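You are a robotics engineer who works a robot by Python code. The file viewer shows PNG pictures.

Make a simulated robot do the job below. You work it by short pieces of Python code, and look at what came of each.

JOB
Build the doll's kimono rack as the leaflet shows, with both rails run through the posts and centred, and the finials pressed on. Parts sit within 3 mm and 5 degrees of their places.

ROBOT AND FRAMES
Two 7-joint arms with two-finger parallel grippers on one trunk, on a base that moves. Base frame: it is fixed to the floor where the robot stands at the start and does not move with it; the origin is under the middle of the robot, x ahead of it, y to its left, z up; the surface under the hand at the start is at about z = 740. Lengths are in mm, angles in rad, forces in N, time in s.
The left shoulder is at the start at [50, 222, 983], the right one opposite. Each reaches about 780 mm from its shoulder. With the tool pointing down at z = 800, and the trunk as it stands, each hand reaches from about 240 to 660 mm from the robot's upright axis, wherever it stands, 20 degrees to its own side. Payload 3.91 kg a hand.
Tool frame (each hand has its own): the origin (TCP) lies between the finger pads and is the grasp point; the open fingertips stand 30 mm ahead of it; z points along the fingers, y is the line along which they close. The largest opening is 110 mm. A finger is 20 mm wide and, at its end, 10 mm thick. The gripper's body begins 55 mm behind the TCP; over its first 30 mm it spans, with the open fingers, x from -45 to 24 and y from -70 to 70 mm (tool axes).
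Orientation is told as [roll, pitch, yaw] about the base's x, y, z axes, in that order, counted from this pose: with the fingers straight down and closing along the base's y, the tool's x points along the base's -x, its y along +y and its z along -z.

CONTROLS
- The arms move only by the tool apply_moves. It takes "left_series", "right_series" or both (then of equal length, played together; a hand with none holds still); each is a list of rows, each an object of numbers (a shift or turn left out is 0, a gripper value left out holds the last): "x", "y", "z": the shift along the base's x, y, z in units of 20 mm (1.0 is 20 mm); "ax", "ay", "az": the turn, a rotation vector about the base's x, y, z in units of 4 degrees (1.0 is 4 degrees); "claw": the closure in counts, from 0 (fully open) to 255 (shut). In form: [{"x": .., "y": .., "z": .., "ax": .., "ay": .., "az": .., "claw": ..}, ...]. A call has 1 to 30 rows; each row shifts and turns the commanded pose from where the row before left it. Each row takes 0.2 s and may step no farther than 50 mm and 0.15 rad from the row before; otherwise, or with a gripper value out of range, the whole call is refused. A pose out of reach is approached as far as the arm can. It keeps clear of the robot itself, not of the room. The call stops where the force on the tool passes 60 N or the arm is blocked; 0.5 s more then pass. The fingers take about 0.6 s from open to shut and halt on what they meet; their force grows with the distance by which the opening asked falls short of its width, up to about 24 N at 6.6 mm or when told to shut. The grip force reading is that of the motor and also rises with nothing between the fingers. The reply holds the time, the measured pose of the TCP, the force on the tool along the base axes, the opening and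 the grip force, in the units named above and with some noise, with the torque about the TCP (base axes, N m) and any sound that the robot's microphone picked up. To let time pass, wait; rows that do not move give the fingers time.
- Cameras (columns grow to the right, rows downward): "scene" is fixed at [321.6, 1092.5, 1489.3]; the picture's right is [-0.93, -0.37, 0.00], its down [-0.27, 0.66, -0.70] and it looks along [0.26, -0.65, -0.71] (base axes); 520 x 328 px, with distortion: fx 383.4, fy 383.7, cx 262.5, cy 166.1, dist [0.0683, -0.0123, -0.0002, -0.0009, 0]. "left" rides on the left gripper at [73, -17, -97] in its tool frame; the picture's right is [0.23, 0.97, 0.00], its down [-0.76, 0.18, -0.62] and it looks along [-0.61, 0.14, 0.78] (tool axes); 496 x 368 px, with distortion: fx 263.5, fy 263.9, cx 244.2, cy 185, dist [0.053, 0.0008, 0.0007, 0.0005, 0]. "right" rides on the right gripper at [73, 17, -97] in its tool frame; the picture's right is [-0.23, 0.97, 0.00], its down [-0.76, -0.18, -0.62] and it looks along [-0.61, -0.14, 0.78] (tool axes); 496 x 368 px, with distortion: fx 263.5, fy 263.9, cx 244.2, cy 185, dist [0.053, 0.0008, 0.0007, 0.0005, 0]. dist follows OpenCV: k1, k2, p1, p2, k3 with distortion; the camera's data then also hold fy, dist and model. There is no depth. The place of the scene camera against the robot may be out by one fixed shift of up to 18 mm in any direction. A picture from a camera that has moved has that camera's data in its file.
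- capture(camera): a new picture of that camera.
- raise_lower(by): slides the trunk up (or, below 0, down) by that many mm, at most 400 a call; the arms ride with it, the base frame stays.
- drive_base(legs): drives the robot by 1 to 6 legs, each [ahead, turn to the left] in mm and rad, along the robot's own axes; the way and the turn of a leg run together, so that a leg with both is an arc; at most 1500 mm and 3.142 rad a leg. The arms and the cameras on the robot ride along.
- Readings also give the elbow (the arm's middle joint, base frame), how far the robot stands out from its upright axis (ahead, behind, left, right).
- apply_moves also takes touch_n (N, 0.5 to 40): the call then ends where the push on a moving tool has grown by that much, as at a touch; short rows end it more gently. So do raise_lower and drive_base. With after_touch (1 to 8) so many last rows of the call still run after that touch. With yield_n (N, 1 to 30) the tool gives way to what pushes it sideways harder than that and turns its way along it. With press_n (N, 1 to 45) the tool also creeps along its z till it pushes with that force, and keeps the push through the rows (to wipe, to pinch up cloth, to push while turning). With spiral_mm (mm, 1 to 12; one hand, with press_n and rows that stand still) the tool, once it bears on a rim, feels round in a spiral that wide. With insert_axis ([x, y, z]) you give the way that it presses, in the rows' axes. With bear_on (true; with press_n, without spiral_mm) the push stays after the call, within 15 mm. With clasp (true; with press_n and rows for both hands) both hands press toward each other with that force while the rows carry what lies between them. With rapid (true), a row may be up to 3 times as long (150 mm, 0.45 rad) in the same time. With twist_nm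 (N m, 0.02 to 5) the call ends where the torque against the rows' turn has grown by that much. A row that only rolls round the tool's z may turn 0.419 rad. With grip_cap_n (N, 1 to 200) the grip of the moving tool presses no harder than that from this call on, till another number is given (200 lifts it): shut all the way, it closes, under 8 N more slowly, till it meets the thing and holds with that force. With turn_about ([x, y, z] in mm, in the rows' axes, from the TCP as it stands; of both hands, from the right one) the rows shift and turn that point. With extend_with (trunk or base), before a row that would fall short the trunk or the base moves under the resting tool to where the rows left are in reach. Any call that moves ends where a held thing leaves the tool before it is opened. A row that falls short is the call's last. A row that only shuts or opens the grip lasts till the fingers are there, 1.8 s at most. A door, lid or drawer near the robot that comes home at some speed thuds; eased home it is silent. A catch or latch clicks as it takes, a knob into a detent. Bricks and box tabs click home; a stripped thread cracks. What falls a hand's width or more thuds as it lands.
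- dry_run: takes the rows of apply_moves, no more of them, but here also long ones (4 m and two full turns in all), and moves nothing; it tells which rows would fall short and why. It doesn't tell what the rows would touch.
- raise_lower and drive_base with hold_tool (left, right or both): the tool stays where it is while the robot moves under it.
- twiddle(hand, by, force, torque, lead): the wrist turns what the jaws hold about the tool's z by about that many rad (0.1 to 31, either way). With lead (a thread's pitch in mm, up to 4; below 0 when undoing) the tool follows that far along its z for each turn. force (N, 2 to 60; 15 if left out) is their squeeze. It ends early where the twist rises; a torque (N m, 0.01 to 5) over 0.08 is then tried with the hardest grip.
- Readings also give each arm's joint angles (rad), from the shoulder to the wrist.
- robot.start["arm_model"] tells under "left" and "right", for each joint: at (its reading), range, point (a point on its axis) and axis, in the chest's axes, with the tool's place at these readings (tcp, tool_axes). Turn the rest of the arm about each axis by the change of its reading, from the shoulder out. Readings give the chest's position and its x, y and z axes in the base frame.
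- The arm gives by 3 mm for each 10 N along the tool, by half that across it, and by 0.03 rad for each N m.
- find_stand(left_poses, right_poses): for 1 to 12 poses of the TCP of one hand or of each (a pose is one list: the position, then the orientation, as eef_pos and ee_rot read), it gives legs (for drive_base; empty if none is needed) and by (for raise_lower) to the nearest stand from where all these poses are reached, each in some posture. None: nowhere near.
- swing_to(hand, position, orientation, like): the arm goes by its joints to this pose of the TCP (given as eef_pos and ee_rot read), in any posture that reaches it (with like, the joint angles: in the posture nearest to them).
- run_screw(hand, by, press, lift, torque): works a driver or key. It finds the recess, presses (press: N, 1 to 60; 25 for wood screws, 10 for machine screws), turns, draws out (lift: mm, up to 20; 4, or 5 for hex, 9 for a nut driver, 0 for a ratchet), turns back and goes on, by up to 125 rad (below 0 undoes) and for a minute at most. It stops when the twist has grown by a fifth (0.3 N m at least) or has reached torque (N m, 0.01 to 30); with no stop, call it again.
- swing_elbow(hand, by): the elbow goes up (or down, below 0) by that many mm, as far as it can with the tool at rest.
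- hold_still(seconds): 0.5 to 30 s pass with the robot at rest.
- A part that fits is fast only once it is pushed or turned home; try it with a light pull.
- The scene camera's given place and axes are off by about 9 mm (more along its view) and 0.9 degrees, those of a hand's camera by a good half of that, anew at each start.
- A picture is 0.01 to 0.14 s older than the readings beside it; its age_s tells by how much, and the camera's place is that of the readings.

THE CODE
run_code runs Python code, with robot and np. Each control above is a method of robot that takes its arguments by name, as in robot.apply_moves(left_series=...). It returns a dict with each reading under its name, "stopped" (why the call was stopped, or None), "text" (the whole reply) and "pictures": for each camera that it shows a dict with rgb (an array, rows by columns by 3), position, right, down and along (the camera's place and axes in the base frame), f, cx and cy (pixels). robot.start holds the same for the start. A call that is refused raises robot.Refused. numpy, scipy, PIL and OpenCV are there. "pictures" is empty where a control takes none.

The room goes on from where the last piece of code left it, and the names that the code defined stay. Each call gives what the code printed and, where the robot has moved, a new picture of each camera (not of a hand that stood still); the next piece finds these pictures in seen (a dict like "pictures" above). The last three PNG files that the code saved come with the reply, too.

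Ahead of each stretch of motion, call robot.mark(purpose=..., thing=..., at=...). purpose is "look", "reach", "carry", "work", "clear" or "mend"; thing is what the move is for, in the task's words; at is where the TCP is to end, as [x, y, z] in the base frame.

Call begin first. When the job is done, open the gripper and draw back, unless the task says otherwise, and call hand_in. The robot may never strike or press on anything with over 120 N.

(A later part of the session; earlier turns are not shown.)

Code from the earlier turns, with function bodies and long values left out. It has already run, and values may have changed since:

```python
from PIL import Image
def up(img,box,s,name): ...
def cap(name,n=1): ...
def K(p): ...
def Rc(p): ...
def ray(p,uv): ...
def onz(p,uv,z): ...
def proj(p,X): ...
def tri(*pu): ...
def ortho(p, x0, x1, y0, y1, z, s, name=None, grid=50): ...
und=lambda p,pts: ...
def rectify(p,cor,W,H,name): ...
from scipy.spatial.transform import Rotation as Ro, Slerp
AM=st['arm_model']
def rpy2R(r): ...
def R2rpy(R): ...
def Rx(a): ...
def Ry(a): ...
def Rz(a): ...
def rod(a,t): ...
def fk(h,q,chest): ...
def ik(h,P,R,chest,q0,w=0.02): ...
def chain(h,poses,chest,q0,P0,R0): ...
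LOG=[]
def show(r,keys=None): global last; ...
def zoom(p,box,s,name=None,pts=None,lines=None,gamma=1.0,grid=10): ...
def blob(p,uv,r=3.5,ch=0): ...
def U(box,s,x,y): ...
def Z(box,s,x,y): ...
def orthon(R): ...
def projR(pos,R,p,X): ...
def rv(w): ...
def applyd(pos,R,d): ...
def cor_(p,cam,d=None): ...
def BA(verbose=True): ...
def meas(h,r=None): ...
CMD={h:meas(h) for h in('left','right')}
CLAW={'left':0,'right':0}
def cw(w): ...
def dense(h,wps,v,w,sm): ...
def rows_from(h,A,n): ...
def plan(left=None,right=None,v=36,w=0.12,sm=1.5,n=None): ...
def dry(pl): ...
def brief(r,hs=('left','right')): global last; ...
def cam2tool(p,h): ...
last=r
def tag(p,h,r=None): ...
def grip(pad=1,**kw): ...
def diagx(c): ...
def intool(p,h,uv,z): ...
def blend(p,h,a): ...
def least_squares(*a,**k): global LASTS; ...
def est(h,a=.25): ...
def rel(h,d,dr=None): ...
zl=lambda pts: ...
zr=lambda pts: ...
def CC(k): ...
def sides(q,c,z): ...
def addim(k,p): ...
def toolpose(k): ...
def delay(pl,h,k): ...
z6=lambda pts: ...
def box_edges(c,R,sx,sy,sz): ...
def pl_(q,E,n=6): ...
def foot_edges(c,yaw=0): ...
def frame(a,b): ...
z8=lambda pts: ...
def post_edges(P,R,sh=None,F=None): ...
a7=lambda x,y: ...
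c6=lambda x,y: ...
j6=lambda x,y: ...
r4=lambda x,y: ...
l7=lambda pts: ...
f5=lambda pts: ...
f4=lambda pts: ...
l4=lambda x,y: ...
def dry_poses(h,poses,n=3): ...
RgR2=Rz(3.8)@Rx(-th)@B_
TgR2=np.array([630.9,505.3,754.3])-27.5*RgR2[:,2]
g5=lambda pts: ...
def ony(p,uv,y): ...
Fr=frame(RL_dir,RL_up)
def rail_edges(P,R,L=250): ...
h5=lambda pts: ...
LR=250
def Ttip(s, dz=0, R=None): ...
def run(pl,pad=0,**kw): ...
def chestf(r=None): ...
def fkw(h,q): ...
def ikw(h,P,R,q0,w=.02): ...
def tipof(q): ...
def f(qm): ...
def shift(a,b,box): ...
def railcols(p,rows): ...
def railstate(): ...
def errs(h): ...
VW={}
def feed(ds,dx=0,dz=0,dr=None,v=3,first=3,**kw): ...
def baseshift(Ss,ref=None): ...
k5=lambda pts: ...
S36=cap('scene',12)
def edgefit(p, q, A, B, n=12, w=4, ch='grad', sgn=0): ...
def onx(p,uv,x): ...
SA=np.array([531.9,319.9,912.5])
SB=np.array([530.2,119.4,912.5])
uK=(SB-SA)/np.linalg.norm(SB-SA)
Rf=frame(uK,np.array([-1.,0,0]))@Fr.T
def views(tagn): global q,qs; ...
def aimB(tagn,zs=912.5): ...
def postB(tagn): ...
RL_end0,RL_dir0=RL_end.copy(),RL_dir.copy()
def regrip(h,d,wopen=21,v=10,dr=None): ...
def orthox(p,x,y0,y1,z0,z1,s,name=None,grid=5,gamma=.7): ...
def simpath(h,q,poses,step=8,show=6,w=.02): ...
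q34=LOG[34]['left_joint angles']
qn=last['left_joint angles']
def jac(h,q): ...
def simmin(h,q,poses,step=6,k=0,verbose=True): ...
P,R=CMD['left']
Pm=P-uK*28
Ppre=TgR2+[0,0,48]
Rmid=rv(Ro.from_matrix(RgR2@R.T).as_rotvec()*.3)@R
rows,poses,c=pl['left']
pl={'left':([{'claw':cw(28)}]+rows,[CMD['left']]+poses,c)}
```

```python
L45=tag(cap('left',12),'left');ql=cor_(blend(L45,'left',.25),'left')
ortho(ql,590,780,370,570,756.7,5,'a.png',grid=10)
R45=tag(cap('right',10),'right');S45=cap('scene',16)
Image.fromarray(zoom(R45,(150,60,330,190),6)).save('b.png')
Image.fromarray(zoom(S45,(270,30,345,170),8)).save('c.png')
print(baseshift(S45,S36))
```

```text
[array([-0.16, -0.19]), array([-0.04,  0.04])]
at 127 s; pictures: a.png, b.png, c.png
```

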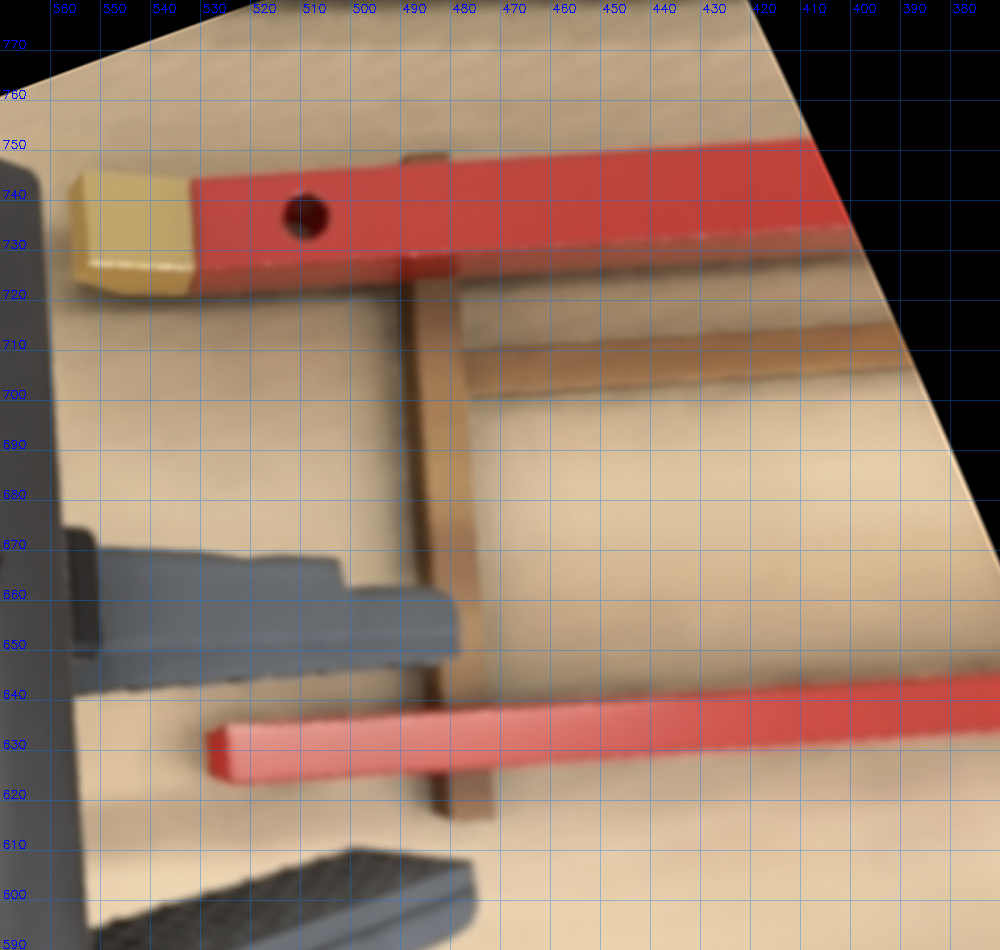

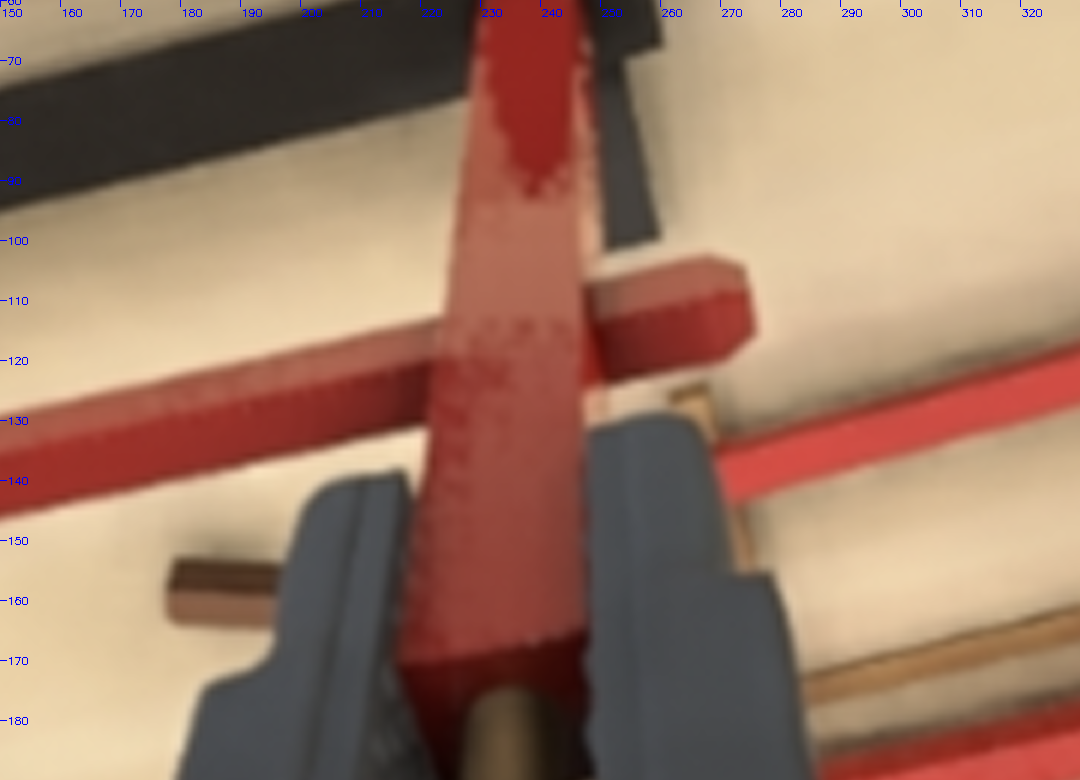

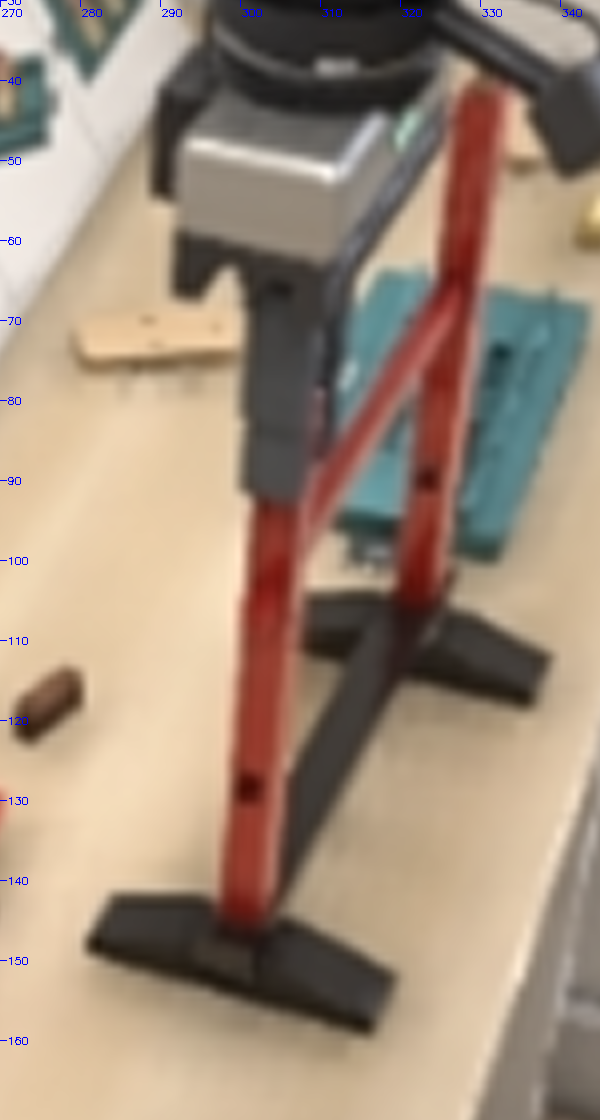

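```python
u2=Rz(3.8)@np.array([0,1,0.]);n2=Rz(3.8)@np.array([1,0,0.])
e2=np.array([629.1,528.0,756.7])
for off in(6,-6):
    pts=edgefit(L45,ql,e2-u2*8+n2*off,e2-u2*150+n2*off,w=3,n=14);X=np.array([onz(ql,u,756.7) for u in pts]);cf=np.polyfit(X[:,1]-528,X[:,0],1);print(off,np.degrees(-cf[0]).round(2),cf[1].round(2))
print(errs('left'))
Tg=TgR2+[-.2,1.5,0]-errs('left')[0]*[1,1,0]*.7
print(Tg)
pl=plan(left=[(Tg+[0,0,8],RgR2,None,18),(Tg,RgR2,None,8)],sm=.8)
robot.mark(purpose='reach',thing='second rail',at=list(Tg))
r=run(pl,pad=1,touch_n=8)
if not r['bad']:
    r=grip(left=255,pad=1)
    L46=tag(cap('left',12),'left');ql6=cor_(blend(L46,'left',.25),'left');print(est('left'))
    ortho(ql6,590,700,380,560,756.7,6,'a.png',grid=10)
```

```text
6 4.17 634.09
-6 4.17 622.5
(array([1.93, 1.06, 0.14]), array([-0.,  0., -0.]))
[627.95 527.08 771.98]
t 129.8 stopped: None chest z 1169.7
  left pos [629.1 527.7 772.9] err [1.15 0.62 0.92] roterr(mrad) [-4.  0. -1.] F [-0.6, -0.9, -0.6] T [0.0, 0.0, -0.04] w 27.8 0.0
    q [0.208, 0.649, -0.269, 1.389, 1.56, -1.365, 1.614] elbow [336.5, 695.1, 937.0]
  >> left joints allow a turn about the tool's z of: [4.538, -1.396]
t 130.6 stopped: None chest z 1169.7
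  left pos [628.9 528.  772.9] err [0.95 0.92 0.92] roterr(mrad) [-4.  2. -2.] F [-0.1, -0.2, -0.9] T [0.0, -0.01, 0.03] w 11.0 23.8
    q [0.208, 0.649, -0.269, 1.389, 1.562, -1.365, 1.614] elbow [336.5, 695.1, 937.0]
  >> left_mean force: [-0.17, -0.14, 0.32]
  >> right_mean force: [0.01, 0.05, -0.42]
  >> left joints allow a turn about the tool's z of: [4.538, -1.396]
(array([629.34, 528.63, 772.78]), array([[ 0.04, -1.  ,  0.05],
       [-0.64, -0.06, -0.77],
       [ 0.77,  0.  , -0.64]]))
at 131 s; pictures: scene, left, a.png
```

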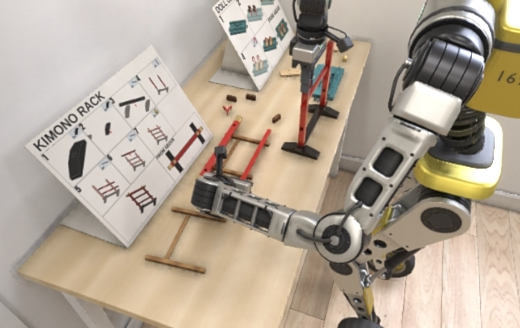

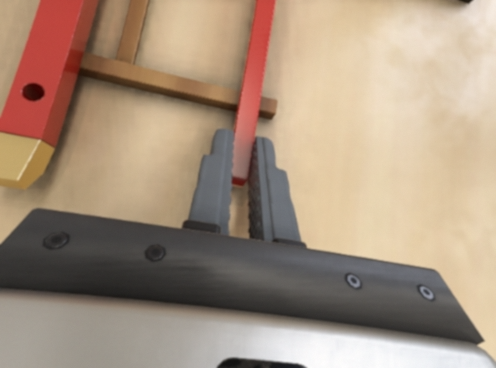

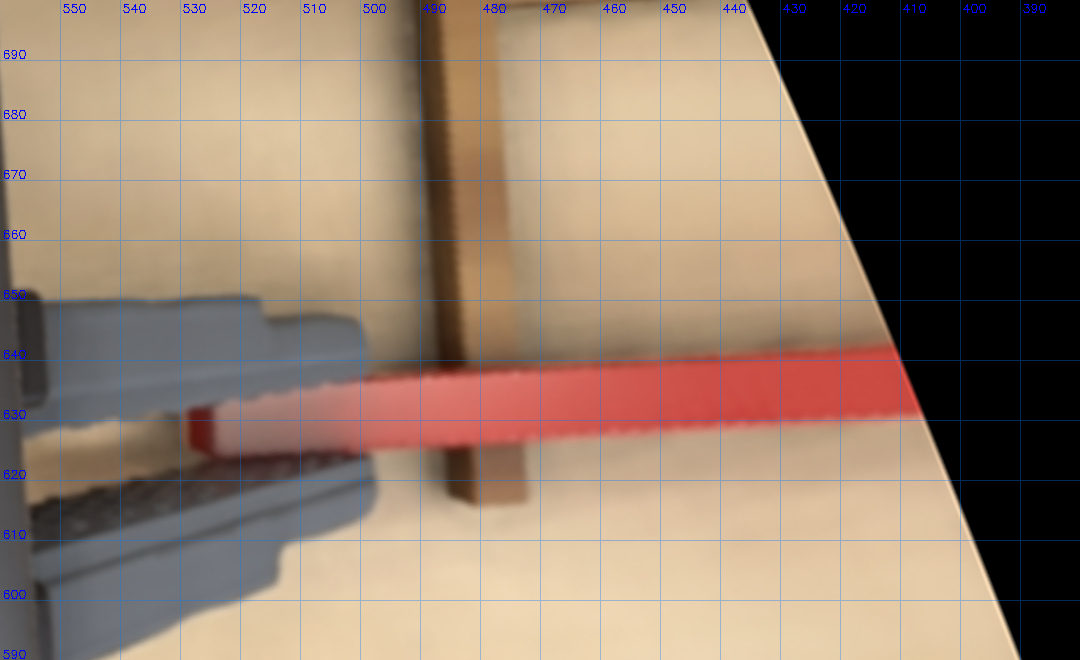

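```python
Pl,Rl=est('left');cfs=[]
for off in(6,-6):
    pts=edgefit(L46,ql6,e2-u2*36+n2*off,e2-u2*112+n2*off,w=3,n=14);X=np.array([onz(ql6,u,756.7) for u in pts]);cf=np.polyfit(X[:,1]-528,X[:,0],1);print(off,np.degrees(-cf[0]).round(2),cf[1].round(2));cfs.append(cf)
cf=np.mean(cfs,0);dW=np.array([-cf[0],-1,0]);dW/=np.linalg.norm(dW);eW=np.array([cf[1],528.1,752.7])
np.set_printoptions(precision=4,suppress=True)
print('measured',Rl.T@(eW-Pl),Rl.T@dW,'first rail',RL_end0,RL_dir0)
# compare in-hand pictures of both rails
L1=VW[41][2]
for nm,L in(('r1',L1),('r2',L46)):
    qq=cor_(blend(L,'left',.25),'left')
np.set_printoptions(precision=2,suppress=True)
a=zoom(VW[38][2] if 38 in VW else L1,(215,0,300,200),5);b=zoom(L46,(215,0,300,200),5)
Image.fromarray(np.hstack([a,b])).save('a.png');print(VW.keys())
```

```text
6 4.1 634.27
-6 3.91 622.84
measured [-15.1438   0.7859  13.202 ] [ 0.6389 -0.006   0.7693] first rail [-14.257    0.1503  12.9804] [0.6407 0.0016 0.7678]
dict_keys([31, 32, 33, 37, 38, 41, 42, 43, 44])
at 131 s; pictures: a.png
```

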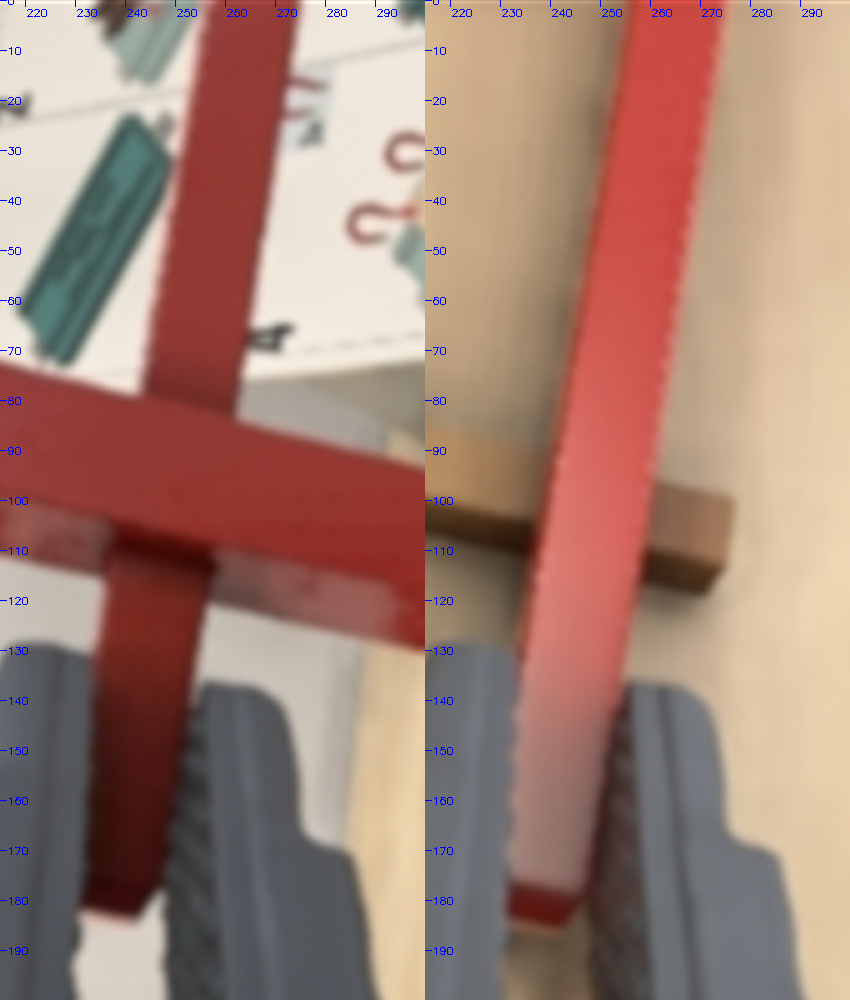

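```python
RL_dir=np.array([.6400,0.0,.7684]);RL_dir/=np.linalg.norm(RL_dir);RL_up=np.array([RL_dir[2],0,-RL_dir[0]])
RL_end=RL_dir*0.0+RL_up*(-19.3)+[0,.15,0]
print(RL_end,Fr)
Fr=np.c_[RL_dir,RL_up,np.cross(RL_dir,RL_up)]
print(Fr)
P,R=CMD['left']
Pe=Ttip(-23,-80)
a=Ro.from_matrix(Rf@R.T).as_rotvec()
wps=[(P+[0,3,40],R,None,16),(np.array([575,600,830.]),rv(a*.6)@R,None,28),(Pe-uK*12,Rf,None,24),(Pe,Rf,None,8)]
pl=plan(left=wps,v=28,w=.11,sm=1.2)
for Pp,Rp in pl['left'][1]:
    print(Pp.round(),(Pp+Rp@(RL_end+LR*RL_dir)).round())
o=simmin('left',last['left_joint angles'],pl['left'][1][3::4]+[pl['left'][1][-1]])
dry(pl)
```

```text
[-14.83   0.15  12.35] [[ 0.64  0.77 -0.  ]
 [ 0.    0.    1.  ]
 [ 0.77 -0.64 -0.  ]]
[[ 0.64  0.77 -0.  ]
 [ 0.    0.    1.  ]
 [ 0.77 -0.64  0.  ]]
[628. 527. 773.] [644. 278. 753.]
[628. 528. 784.] [644. 279. 764.]
[628. 529. 800.] [644. 280. 780.]
[626. 533. 811.] [643. 283. 792.]
[620. 540. 815.] [638. 291. 796.]
[614. 548. 817.] [633. 299. 799.]
[608. 556. 819.] [628. 307. 803.]
[602. 564. 821.] [622. 315. 806.]
[596. 572. 823.] [617. 323. 809.]
[590. 580. 825.] [611. 331. 813.]
[584. 588. 827.] [605. 339. 817.]
[578. 596. 829.] [599. 346. 820.]
[569. 600. 830.] [590. 351. 823.]
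[559. 601. 831.] [580. 351. 825.]
[549. 602. 831.] [569. 352. 827.]
[538. 603. 831.] [558. 353. 829.]
[528. 604. 832.] [547. 354. 830.]
[518. 604. 832.] [536. 354. 832.]
[515. 599. 832.] [532. 349. 832.]
[515. 594. 832.] [532. 344. 833.]
[515. 593. 832.] [532. 343. 833.]
  -> [626. 533. 811.] [ 0.17  0.71 -0.22  1.53  1.59 -1.37  1.69] elbow [326. 711. 948.] wrist [612. 678. 933.] margin 0.63 q2max 0.71
  -> [602. 564. 821.] [-0.15  0.73  0.04  1.72  1.65 -1.16  1.28] elbow [254. 721. 949.] wrist [542. 709. 928.] margin 0.64 q2max 0.75
  -> [578. 596. 829.] [-0.37  0.59  0.3   1.74  1.8  -1.11  0.7 ] elbow [196. 694. 936.] wrist [479. 741. 903.] margin 0.76 q2max 0.73
  -> [538. 603. 831.] [-0.47  0.38  0.47  1.71  1.99 -1.23  0.1 ] elbow [158. 641. 918.] wrist [420. 749. 860.] margin 0.68 q2max 0.58
  -> [515. 594. 832.] [-0.48  0.26  0.52  1.67  2.07 -1.34 -0.21] elbow [148. 610. 909.] wrist [394. 741. 832.] margin 0.66 q2max 0.37
  -> [515. 593. 832.] [-0.48  0.26  0.51  1.67  2.07 -1.34 -0.21] elbow [148. 610. 909.] wrist [394. 740. 832.] margin 0.66 q2max 0.26
21 rows: every row is in reach
at 131 s; pictures: scene
```

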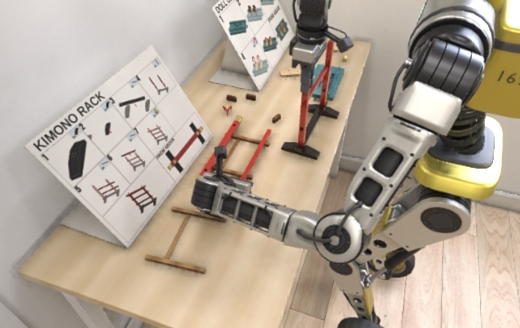

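```python
robot.mark(purpose='carry',thing='second rail to the lower slot of the near post',at=list(Pe))
r=run(pl,pad=2)
SAu,SBu=SA.copy(),SB.copy()
SA=np.array([531.5,319.9,832.5]);SB=np.array([530.4,119.4,832.5]);uK=(SB-SA)/np.linalg.norm(SB-SA)
railstate()
def views2(tagn,boxR=(200,0,420,110),sR=6,boxL=(200,0,340,130),sL=5):
    Pl,Rl=est('left');Rr=tag(cap('right',10),'right');Ss=cap('scene',16);Ll=tag(cap('left',8),'left')
    q=cor_(blend(Rr,'right',.25),'right');qs=cor_(Ss,'scene');ql=cor_(blend(Ll,'left',.25),'left')
    E=rail_edges(Pl,Rl)+box_edges(SA,np.eye(3),9.2,16,13.2)+box_edges(SB,np.eye(3),9.2,16,13.2)
    def L(q):
        ls=[l[(np.abs(l-250)<420).all(1)] for l in pl_(q,E,30)];return [l for l in ls if len(l)>1]
    Image.fromarray(np.vstack([zoom(Rr,boxR,sR),zoom(Rr,boxR,sR,lines=L(q))])).save('a.png')
    Image.fromarray(np.hstack([zoom(Ll,boxL,sL),zoom(Ll,boxL,sL,lines=L(ql))])).save('c.png')
    Image.fromarray(np.hstack([zoom(Ss,(270,30,345,170),7),zoom(Ss,(270,30,345,170),7,lines=pl_(qs,E))])).save('b.png')
    VW[tagn]=(Ss,Rr,Ll);print('base shift',baseshift(Ss,S36))
views2(47)
```

```text
t 135.2 stopped: None chest z 1169.7
  left pos [516.7 593.3 833.2] err [2.01 0.26 0.93] roterr(mrad) [-4.  4. -3.] F [0.1, -0.4, -0.3] T [0.0, 0.01, 0.0] w 11.0 24.7
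    q [-0.478, 0.265, 0.515, 1.667, 2.072, -1.346, -0.201] elbow [149.3, 613.4, 909.0]
  >> left_mean force: [0.46, 0.53, -0.35]
  >> right_mean force: [-0.06, 0.03, 0.12]
  >> left joints allow a turn about the tool's z of: [2.793, -3.665]
rear [536.12 594.58 832.53] tip [533.71 344.59 834.08] s -24.7 dir err [-4.13  0.05  6.22] roll 5.6 | at A [1.98 1.73] at B [1.15 2.98]
base shift [array([-0.07, -0.38]), array([-0.02,  0.01])]
at 135 s; pictures: scene, left, a.png, c.png, b.png
```

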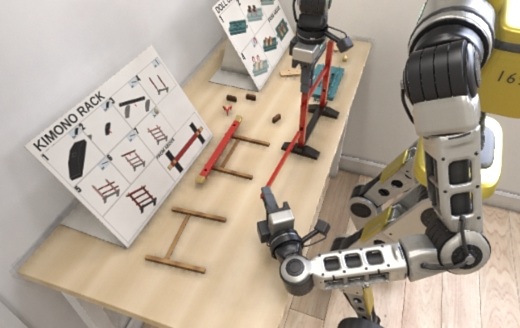

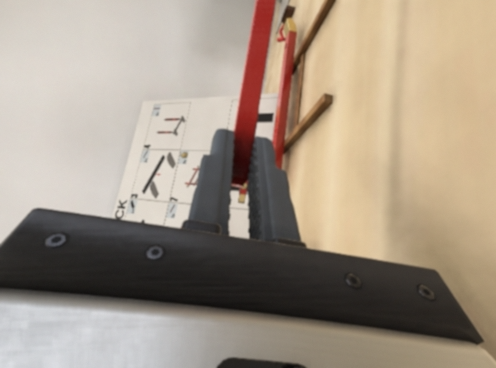

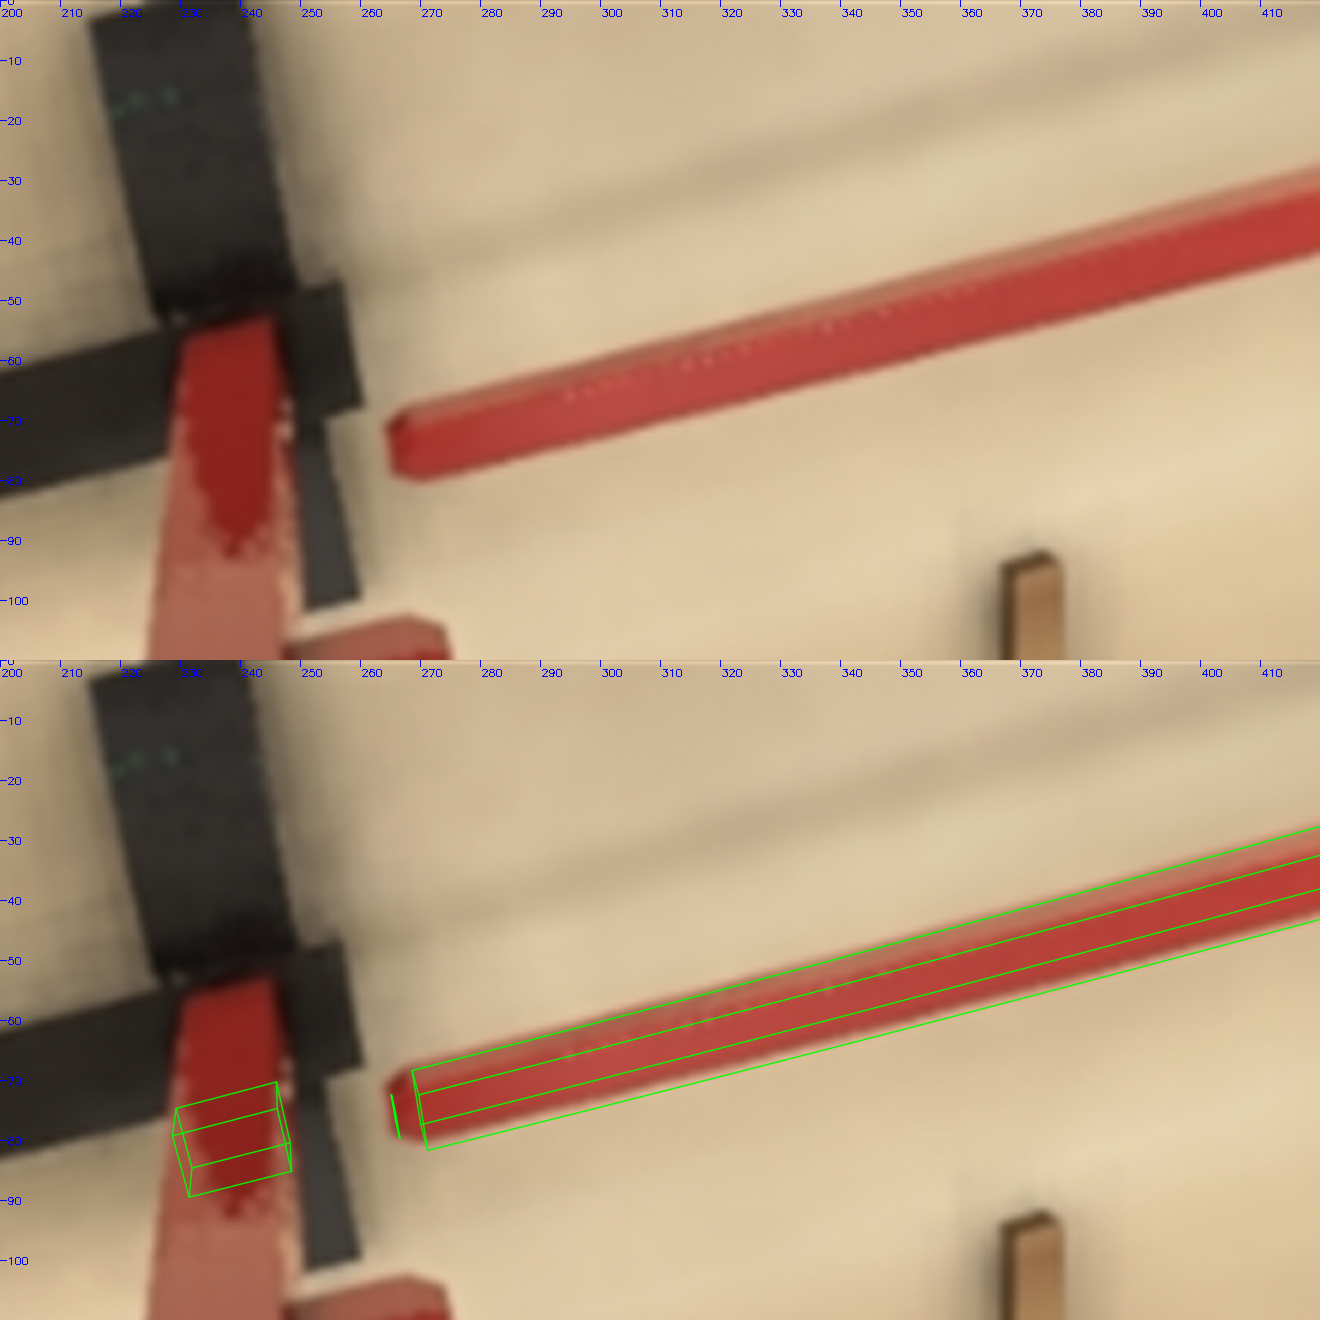

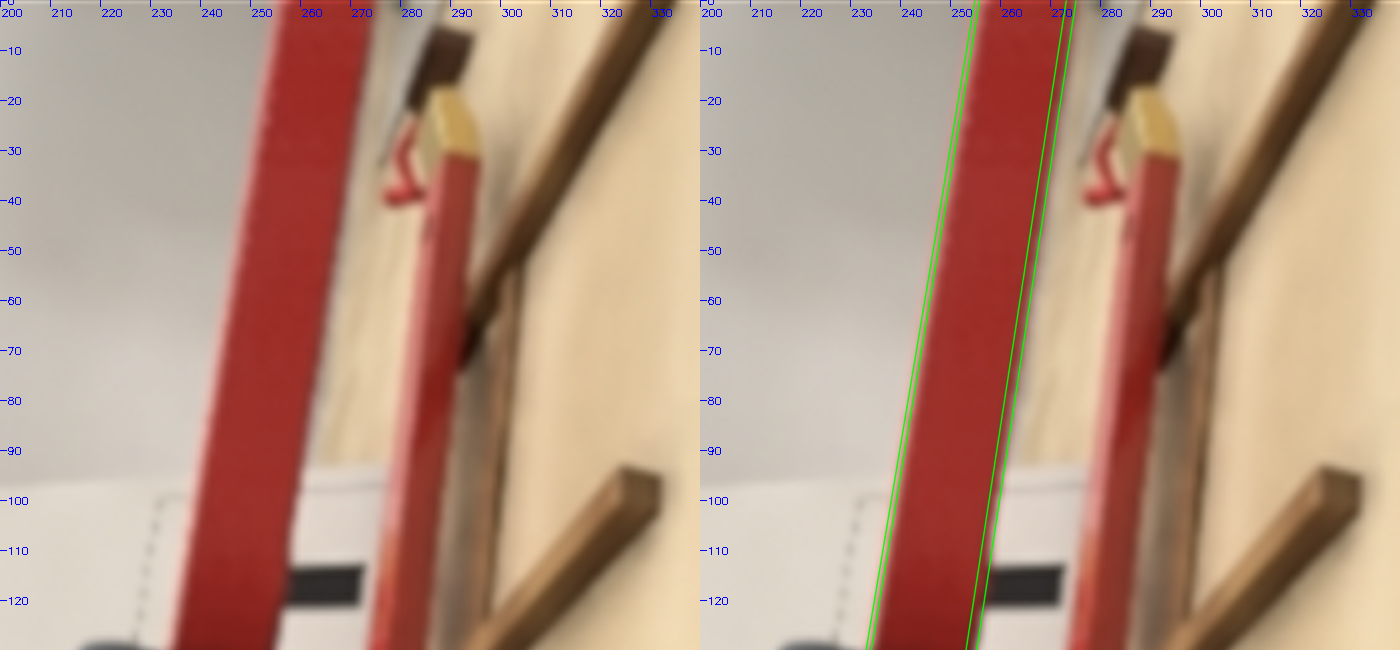

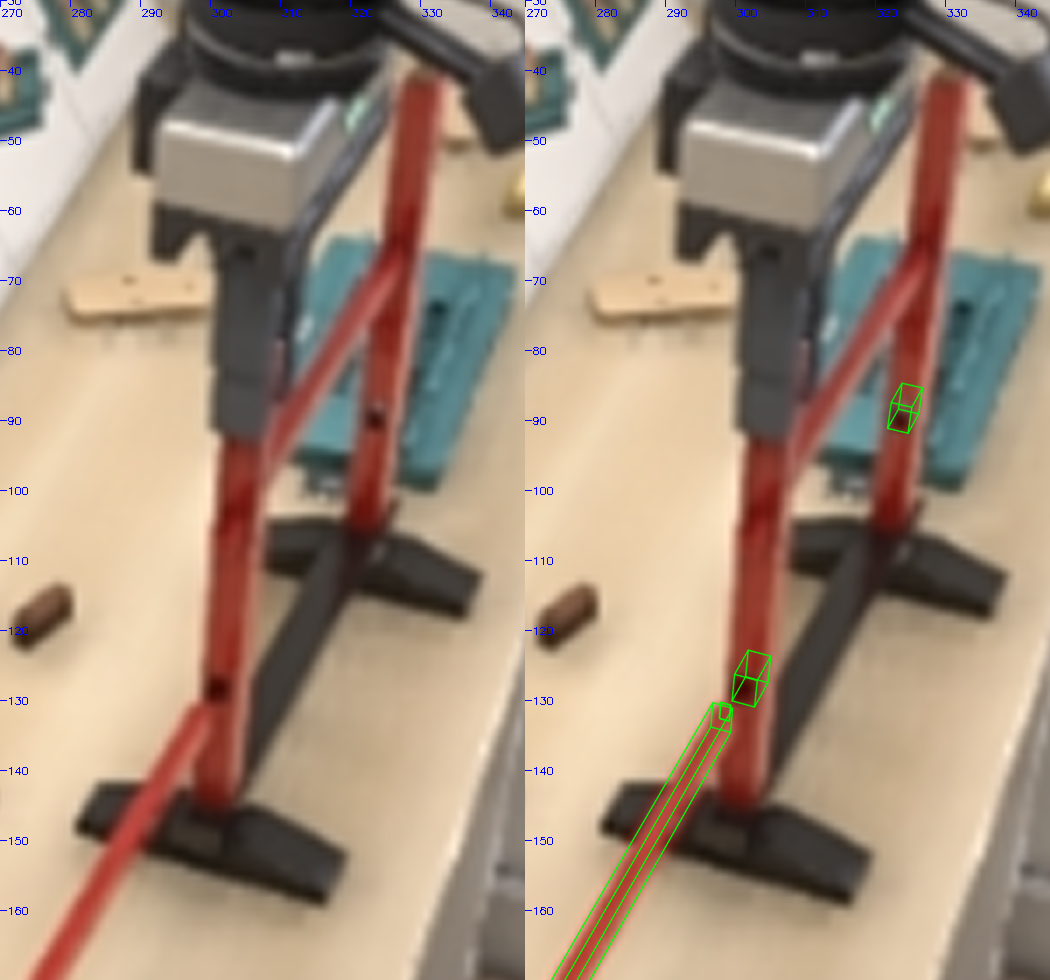

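```python
def railfit(tagn,y0,y1,w=2.5):
    Ss,Rr,Ll=VW[tagn];qq=cor_(blend(Rr,'right',.25),'right');Pl,Rl=est('left');e=Pl+Rl@RL_end;d=Rl@RL_dir
    at=lambda y:e+d*(y-e[1])/d[1];cfs=[]
    for off in([4,0,6],[-4,0,-6]):
        off=np.array(off,float);ys=np.linspace(y0,y1,16)
        pts=edgefit(Rr,qq,at(y0)+off+[-1,0,0],at(y1)+off+[-1,0,0],w=w,n=16)
        X=np.array([onz(qq,u,(at(y)+off)[2]) for u,y in zip(pts,ys)]);cf=np.polyfit(X[:,1],X[:,0]-off[0],1);cfs.append(cf)
        print(off,len(X),'x at A',np.polyval(cf,320).round(2),'at B',np.polyval(cf,127).round(2),'rms',np.std(np.polyval(cf,X[:,1])-X[:,0]).round(2))
    cf=np.mean(cfs,0);print('seen: x at A %.2f at B %.2f | model %.2f %.2f'%(np.polyval(cf,320),np.polyval(cf,127),at(320)[0],at(127)[0]));return qq,cf
qq,cf=railfit(47,355,500)
Rr=VW[47][1]
A0=np.array([531.3,319.9,0])
for nm,off in(('front-inner',[-8,-8]),):
    o=A0+[off[0],off[1],0];pts=edgefit(Rr,qq,o+[0,0,830],o+[0,0,885],w=2.5,n=8);X=np.array([onx(qq,u,o[0]) for u in pts]);print(nm,(X[:,1]-off[1]).round(1))
# bottom edge of post A's front face, and stretcher edges
pts=edgefit(Rr,qq,A0+[-8,-4,772.3],A0+[-8,4,772.3],w=3,n=4);print('A base front',[onz(qq,u,772.3).round(1) for u in pts])
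for off,z in((11,772.3),(-11,760.3)):
    pts=edgefit(Rr,qq,np.array([531+off,295,z]),np.array([530.5+off,150,z]),w=3,n=10);X=np.array([onz(qq,u,z) for u in pts]);print('stretcher',off,X[:,0].round(1))
pts=edgefit(Rr,qq,A0+[-8,-4,982.3],A0+[-8,4,982.3],w=4,n=4);print('A top front',[onz(qq,u,982.3).round(1) for u in pts])
u=blob(Rr,proj(qq,[530,127.4,832.4])[0],7.5);print('lower slot B',onz(qq,u,832.4),ony(qq,u,127.4))
# upper rail
for off in([4,0,6],[-4,0,-6]):
    off=np.array(off,float);pts=edgefit(Rr,qq,np.array([532,300,912])+off,np.array([531,150,912])+off,w=2.5,n=12);X=np.array([onz(qq,u,911.9+off[2]) for u in pts]);c=np.polyfit(X[:,1],X[:,0]-off[0],1);print('upper rail',off,np.polyval(c,[320,127]))
```

```text
[4. 0. 6.] 16 x at A 532.16 at B 529.36 rms 0.05
[-4.  0. -6.] 16 x at A 532.4 at B 529.58 rms 0.04
seen: x at A 532.28 at B 529.47 | model 533.48 531.62
front-inner [320.3 320.2 319.8 321.1 321.  320.9 320.9 320.9]
A base front [array([524. , 315.9, 772.3]), array([524. , 318.6, 772.3]), array([524. , 321.3, 772.3]), array([524.1, 323.9, 772.3])]
stretcher 11 [542.7 542.5 542.3 542.2 542.  541.9 541.7 541.6 541.5 541.8]
stretcher -11 [522.7 522.6 522.6 522.5 522.5 522.4 522.4 522.3 522.3 522.3]
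A top front [array([524.6, 315.7, 982.3]), array([524.7, 318.4, 982.3]), array([524.7, 321.1, 982.3]), array([524.9, 323.8, 982.3])]
lower slot B [530.48 127.12 832.4 ] [530.38 127.4  832.72]
upper rail [4. 0. 6.] [532.12 530.62]
upper rail [-4.  0. -6.] [532.71 530.83]
at 135 s; pictures: none, as the robot has not moved
```

```python
SA=np.array([532.2,319.9,832.5]);SB=np.array([530.4,119.4,832.5]);uK=(SB-SA)/np.linalg.norm(SB-SA)
# take the right camera's view of the rail into the in-hand model
Pl,Rl=est('left');e=Pl+Rl@RL_end;d=Rl@RL_dir
e2_=e.copy();e2_[0]=np.polyval(cf,e[1]);d2=d.copy();d2[0]=-cf[0];d2/=np.linalg.norm(d2)
print(e,e2_,d,d2)
RL_end=Rl.T@((e+e2_)/2+[-.4,0,0]-Pl);RL_dir=Rl.T@((d+d2)/2);RL_dir/=np.linalg.norm(RL_dir);railstate()
P,R=CMD['left']
robot.mark(purpose='work',thing='second rail through the near post',at=list(P+uK*60))
r=feed(60,dx=-1.1,dz=0,dr=[5.5,0,4.0],v=4,first=7,touch_n=2.5)
railstate();views2(48,boxR=(130,0,350,110))
```

```text
[536.12 594.58 832.53] [536.29 594.58 832.53] [-0.01 -1.    0.01] [-0.01 -1.    0.01]
rear [535.8  594.58 832.53] tip [532.78 344.6  834.08] s -24.7 dir err [-3.12  0.05  6.22] roll 5.6 | at A [0.28 1.73] at B [-0.35  2.98]
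t 139.4 stopped: None chest z 1169.7
  left pos [516.1 532.2 832.7] err [ 3.04 -0.84  0.43] roterr(mrad) [-6. -2. -6.] F [0.3, 0.5, -0.9] T [0.03, -0.01, 0.03] w 11.0 24.2
    q [-0.517, 0.154, 0.421, 1.801, 1.974, -1.244, -0.202] elbow [138.7, 577.4, 905.0]
  >> left_mean force: [0.09, -0.23, -0.21]
  >> right_mean force: [0.02, -0.14, 0.15]
  >> left joints allow a turn about the tool's z of: [2.793, -3.665]
rear [534.23 533.28 832.59] tip [531.07 283.3  833.23] s 36.6 dir err [-3.66  0.04  2.57] roll -1.7 | at A [-0.67  0.64] at B [-1.4   1.15]
base shift [array([ 0.16, -0.42]), array([-0.04,  0.03])]
at 139 s; pictures: scene, left, a.png, c.png, b.png
```

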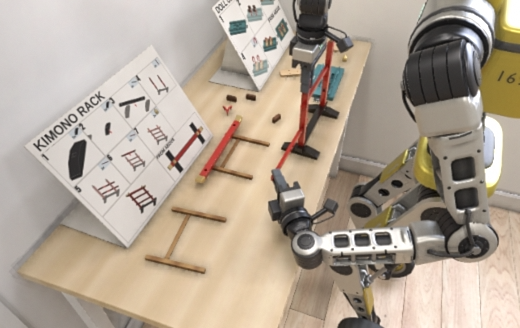

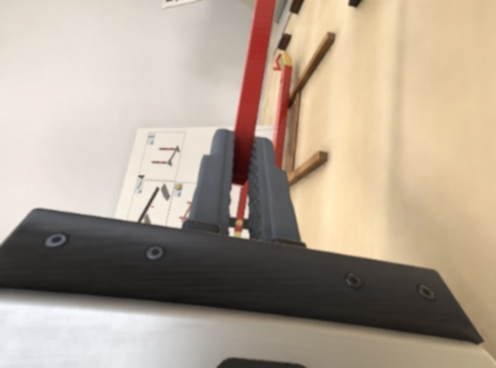

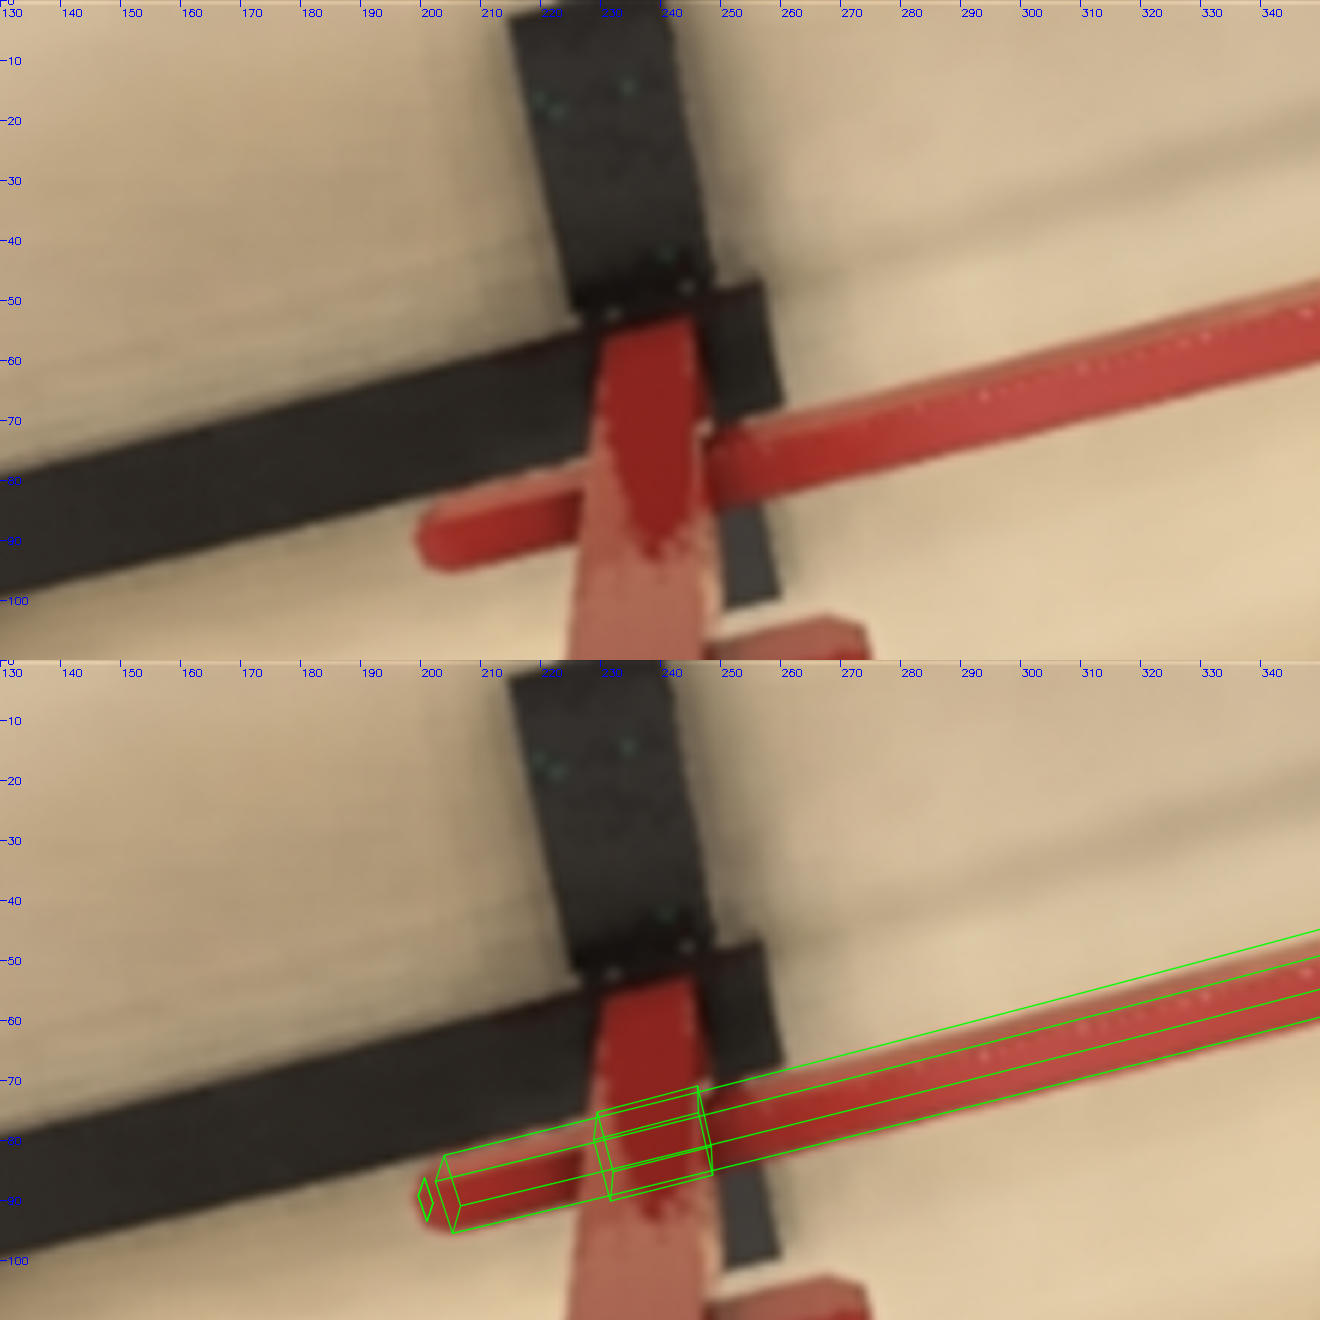

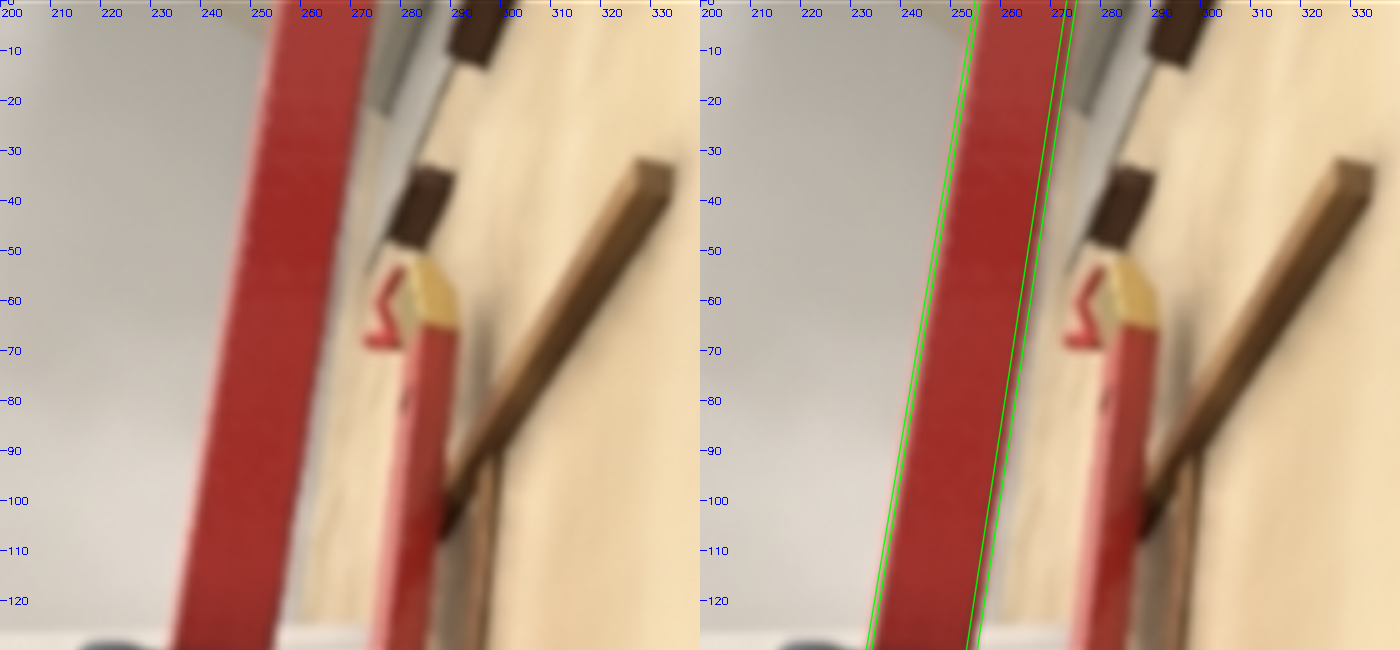

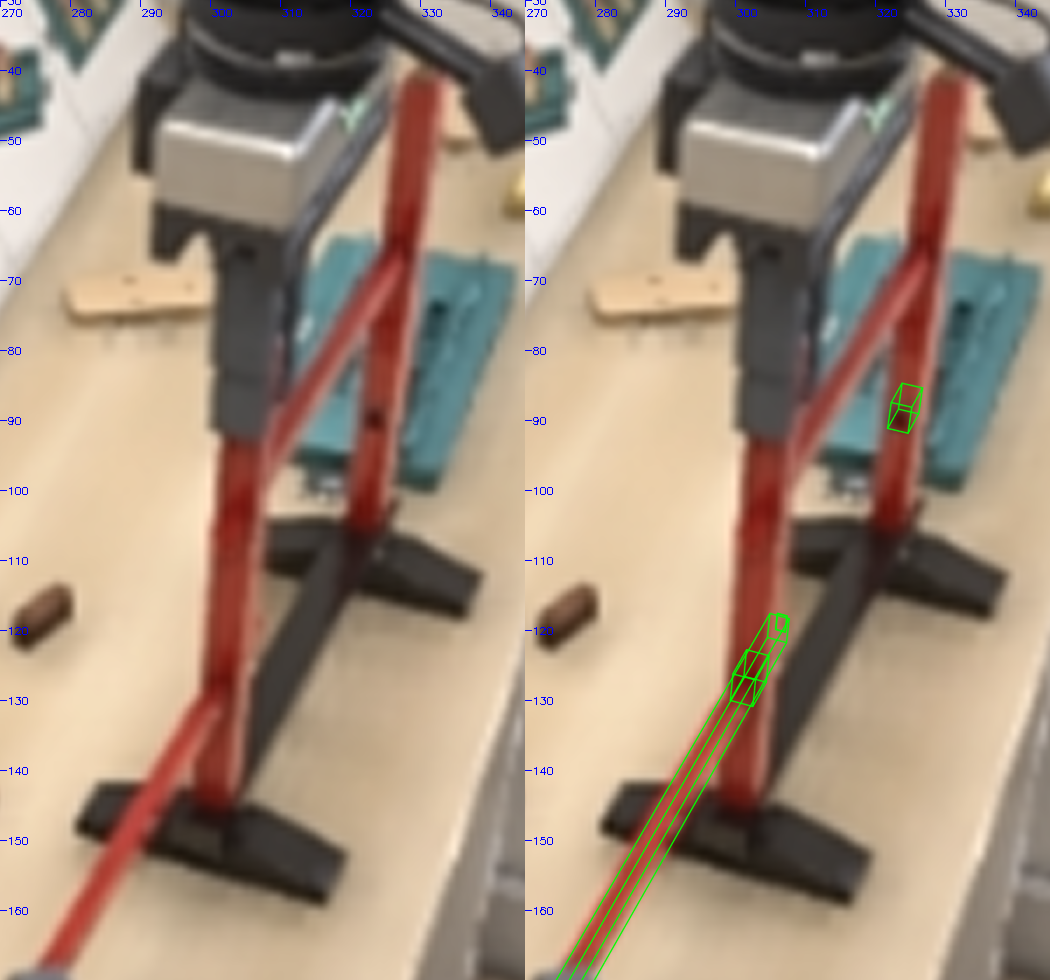

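```python
qq,cf=railfit(48,345,460)
P,R=CMD['left']
o=simmin('left',last['left_joint angles'],[(P+uK*145,R),(P+uK*175,R)])
dry_poses('left',[(P+uK*145,R),(P+uK*175,R)],4)
```

```text
[4. 0. 6.] 16 x at A 532.26 at B 529.74 rms 0.03
[-4.  0. -6.] 16 x at A 532.41 at B 530.06 rms 0.01
seen: x at A 532.33 at B 529.90 | model 531.53 529.09
  -> [512. 388. 832.] [-0.59 -0.09  0.12  1.96  1.69 -1.02 -0.24] elbow [115. 499. 912.] wrist [391. 534. 833.] margin 0.31 q2max 0.14
  -> [511. 358. 832.] [-0.59 -0.14  0.05  1.96  1.63 -0.98 -0.26] elbow [114. 483. 914.] wrist [390. 504. 833.] margin 0.26 q2max -0.1
every row is in reach
at 139 s; pictures: scene
```

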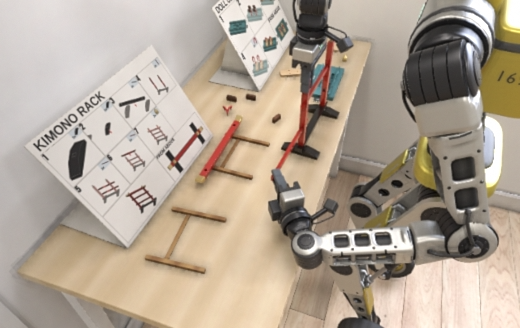

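```python
P,R=CMD['left']
robot.mark(purpose='work',thing='second rail toward the far post',at=list(P+uK*143))
r=feed(143,dx=-.7,dz=0,dr=[1.5,0,3.0],v=6,first=10,touch_n=2.5)
railstate();views2(49,boxR=(20,30,300,150),sR=5);qq,cf=railfit(49,165,295);postB(49)
```

```text
t 146.3 stopped: None chest z 1170.1
  left pos [512.4 390.6 833.2] err [1.33 0.55 0.93] roterr(mrad) [ 1. -0. -5.] F [0.4, 0.8, -0.4] T [0.0, -0.03, 0.1] w 11.0 24.2
    q [-0.588, -0.044, 0.096, 1.96, 1.717, -0.981, -0.241] elbow [112.2, 512.5, 911.5]
  >> left_mean force: [1.16, 0.06, -0.13]
  >> right_mean force: [-0.38, -0.5, 0.66]
  >> left joints allow a turn about the tool's z of: [0.349, -4.014]
rear [531.14 391.05 832.88] tip [529.43 141.06 831.22] s 178.9 dir err [ 2.12  0.01 -6.64] roll 1.6 | at A [-1.54 -0.09] at B [-1.12 -1.42]
base shift [array([-0.63, -1.08]), array([-0.04,  0.06])]
[4. 0. 6.] 16 x at A 530.18 at B 529.27 rms 0.12
[-4.  0. -6.] 16 x at A 530.17 at B 528.73 rms 0.04
seen: x at A 530.17 at B 529.00 | model 530.66 529.33
lower slot [530.02 127.36 832.4 ] top shift px [-0.   -0.18]
at 146 s; pictures: scene, left, a.png, c.png, b.png
```

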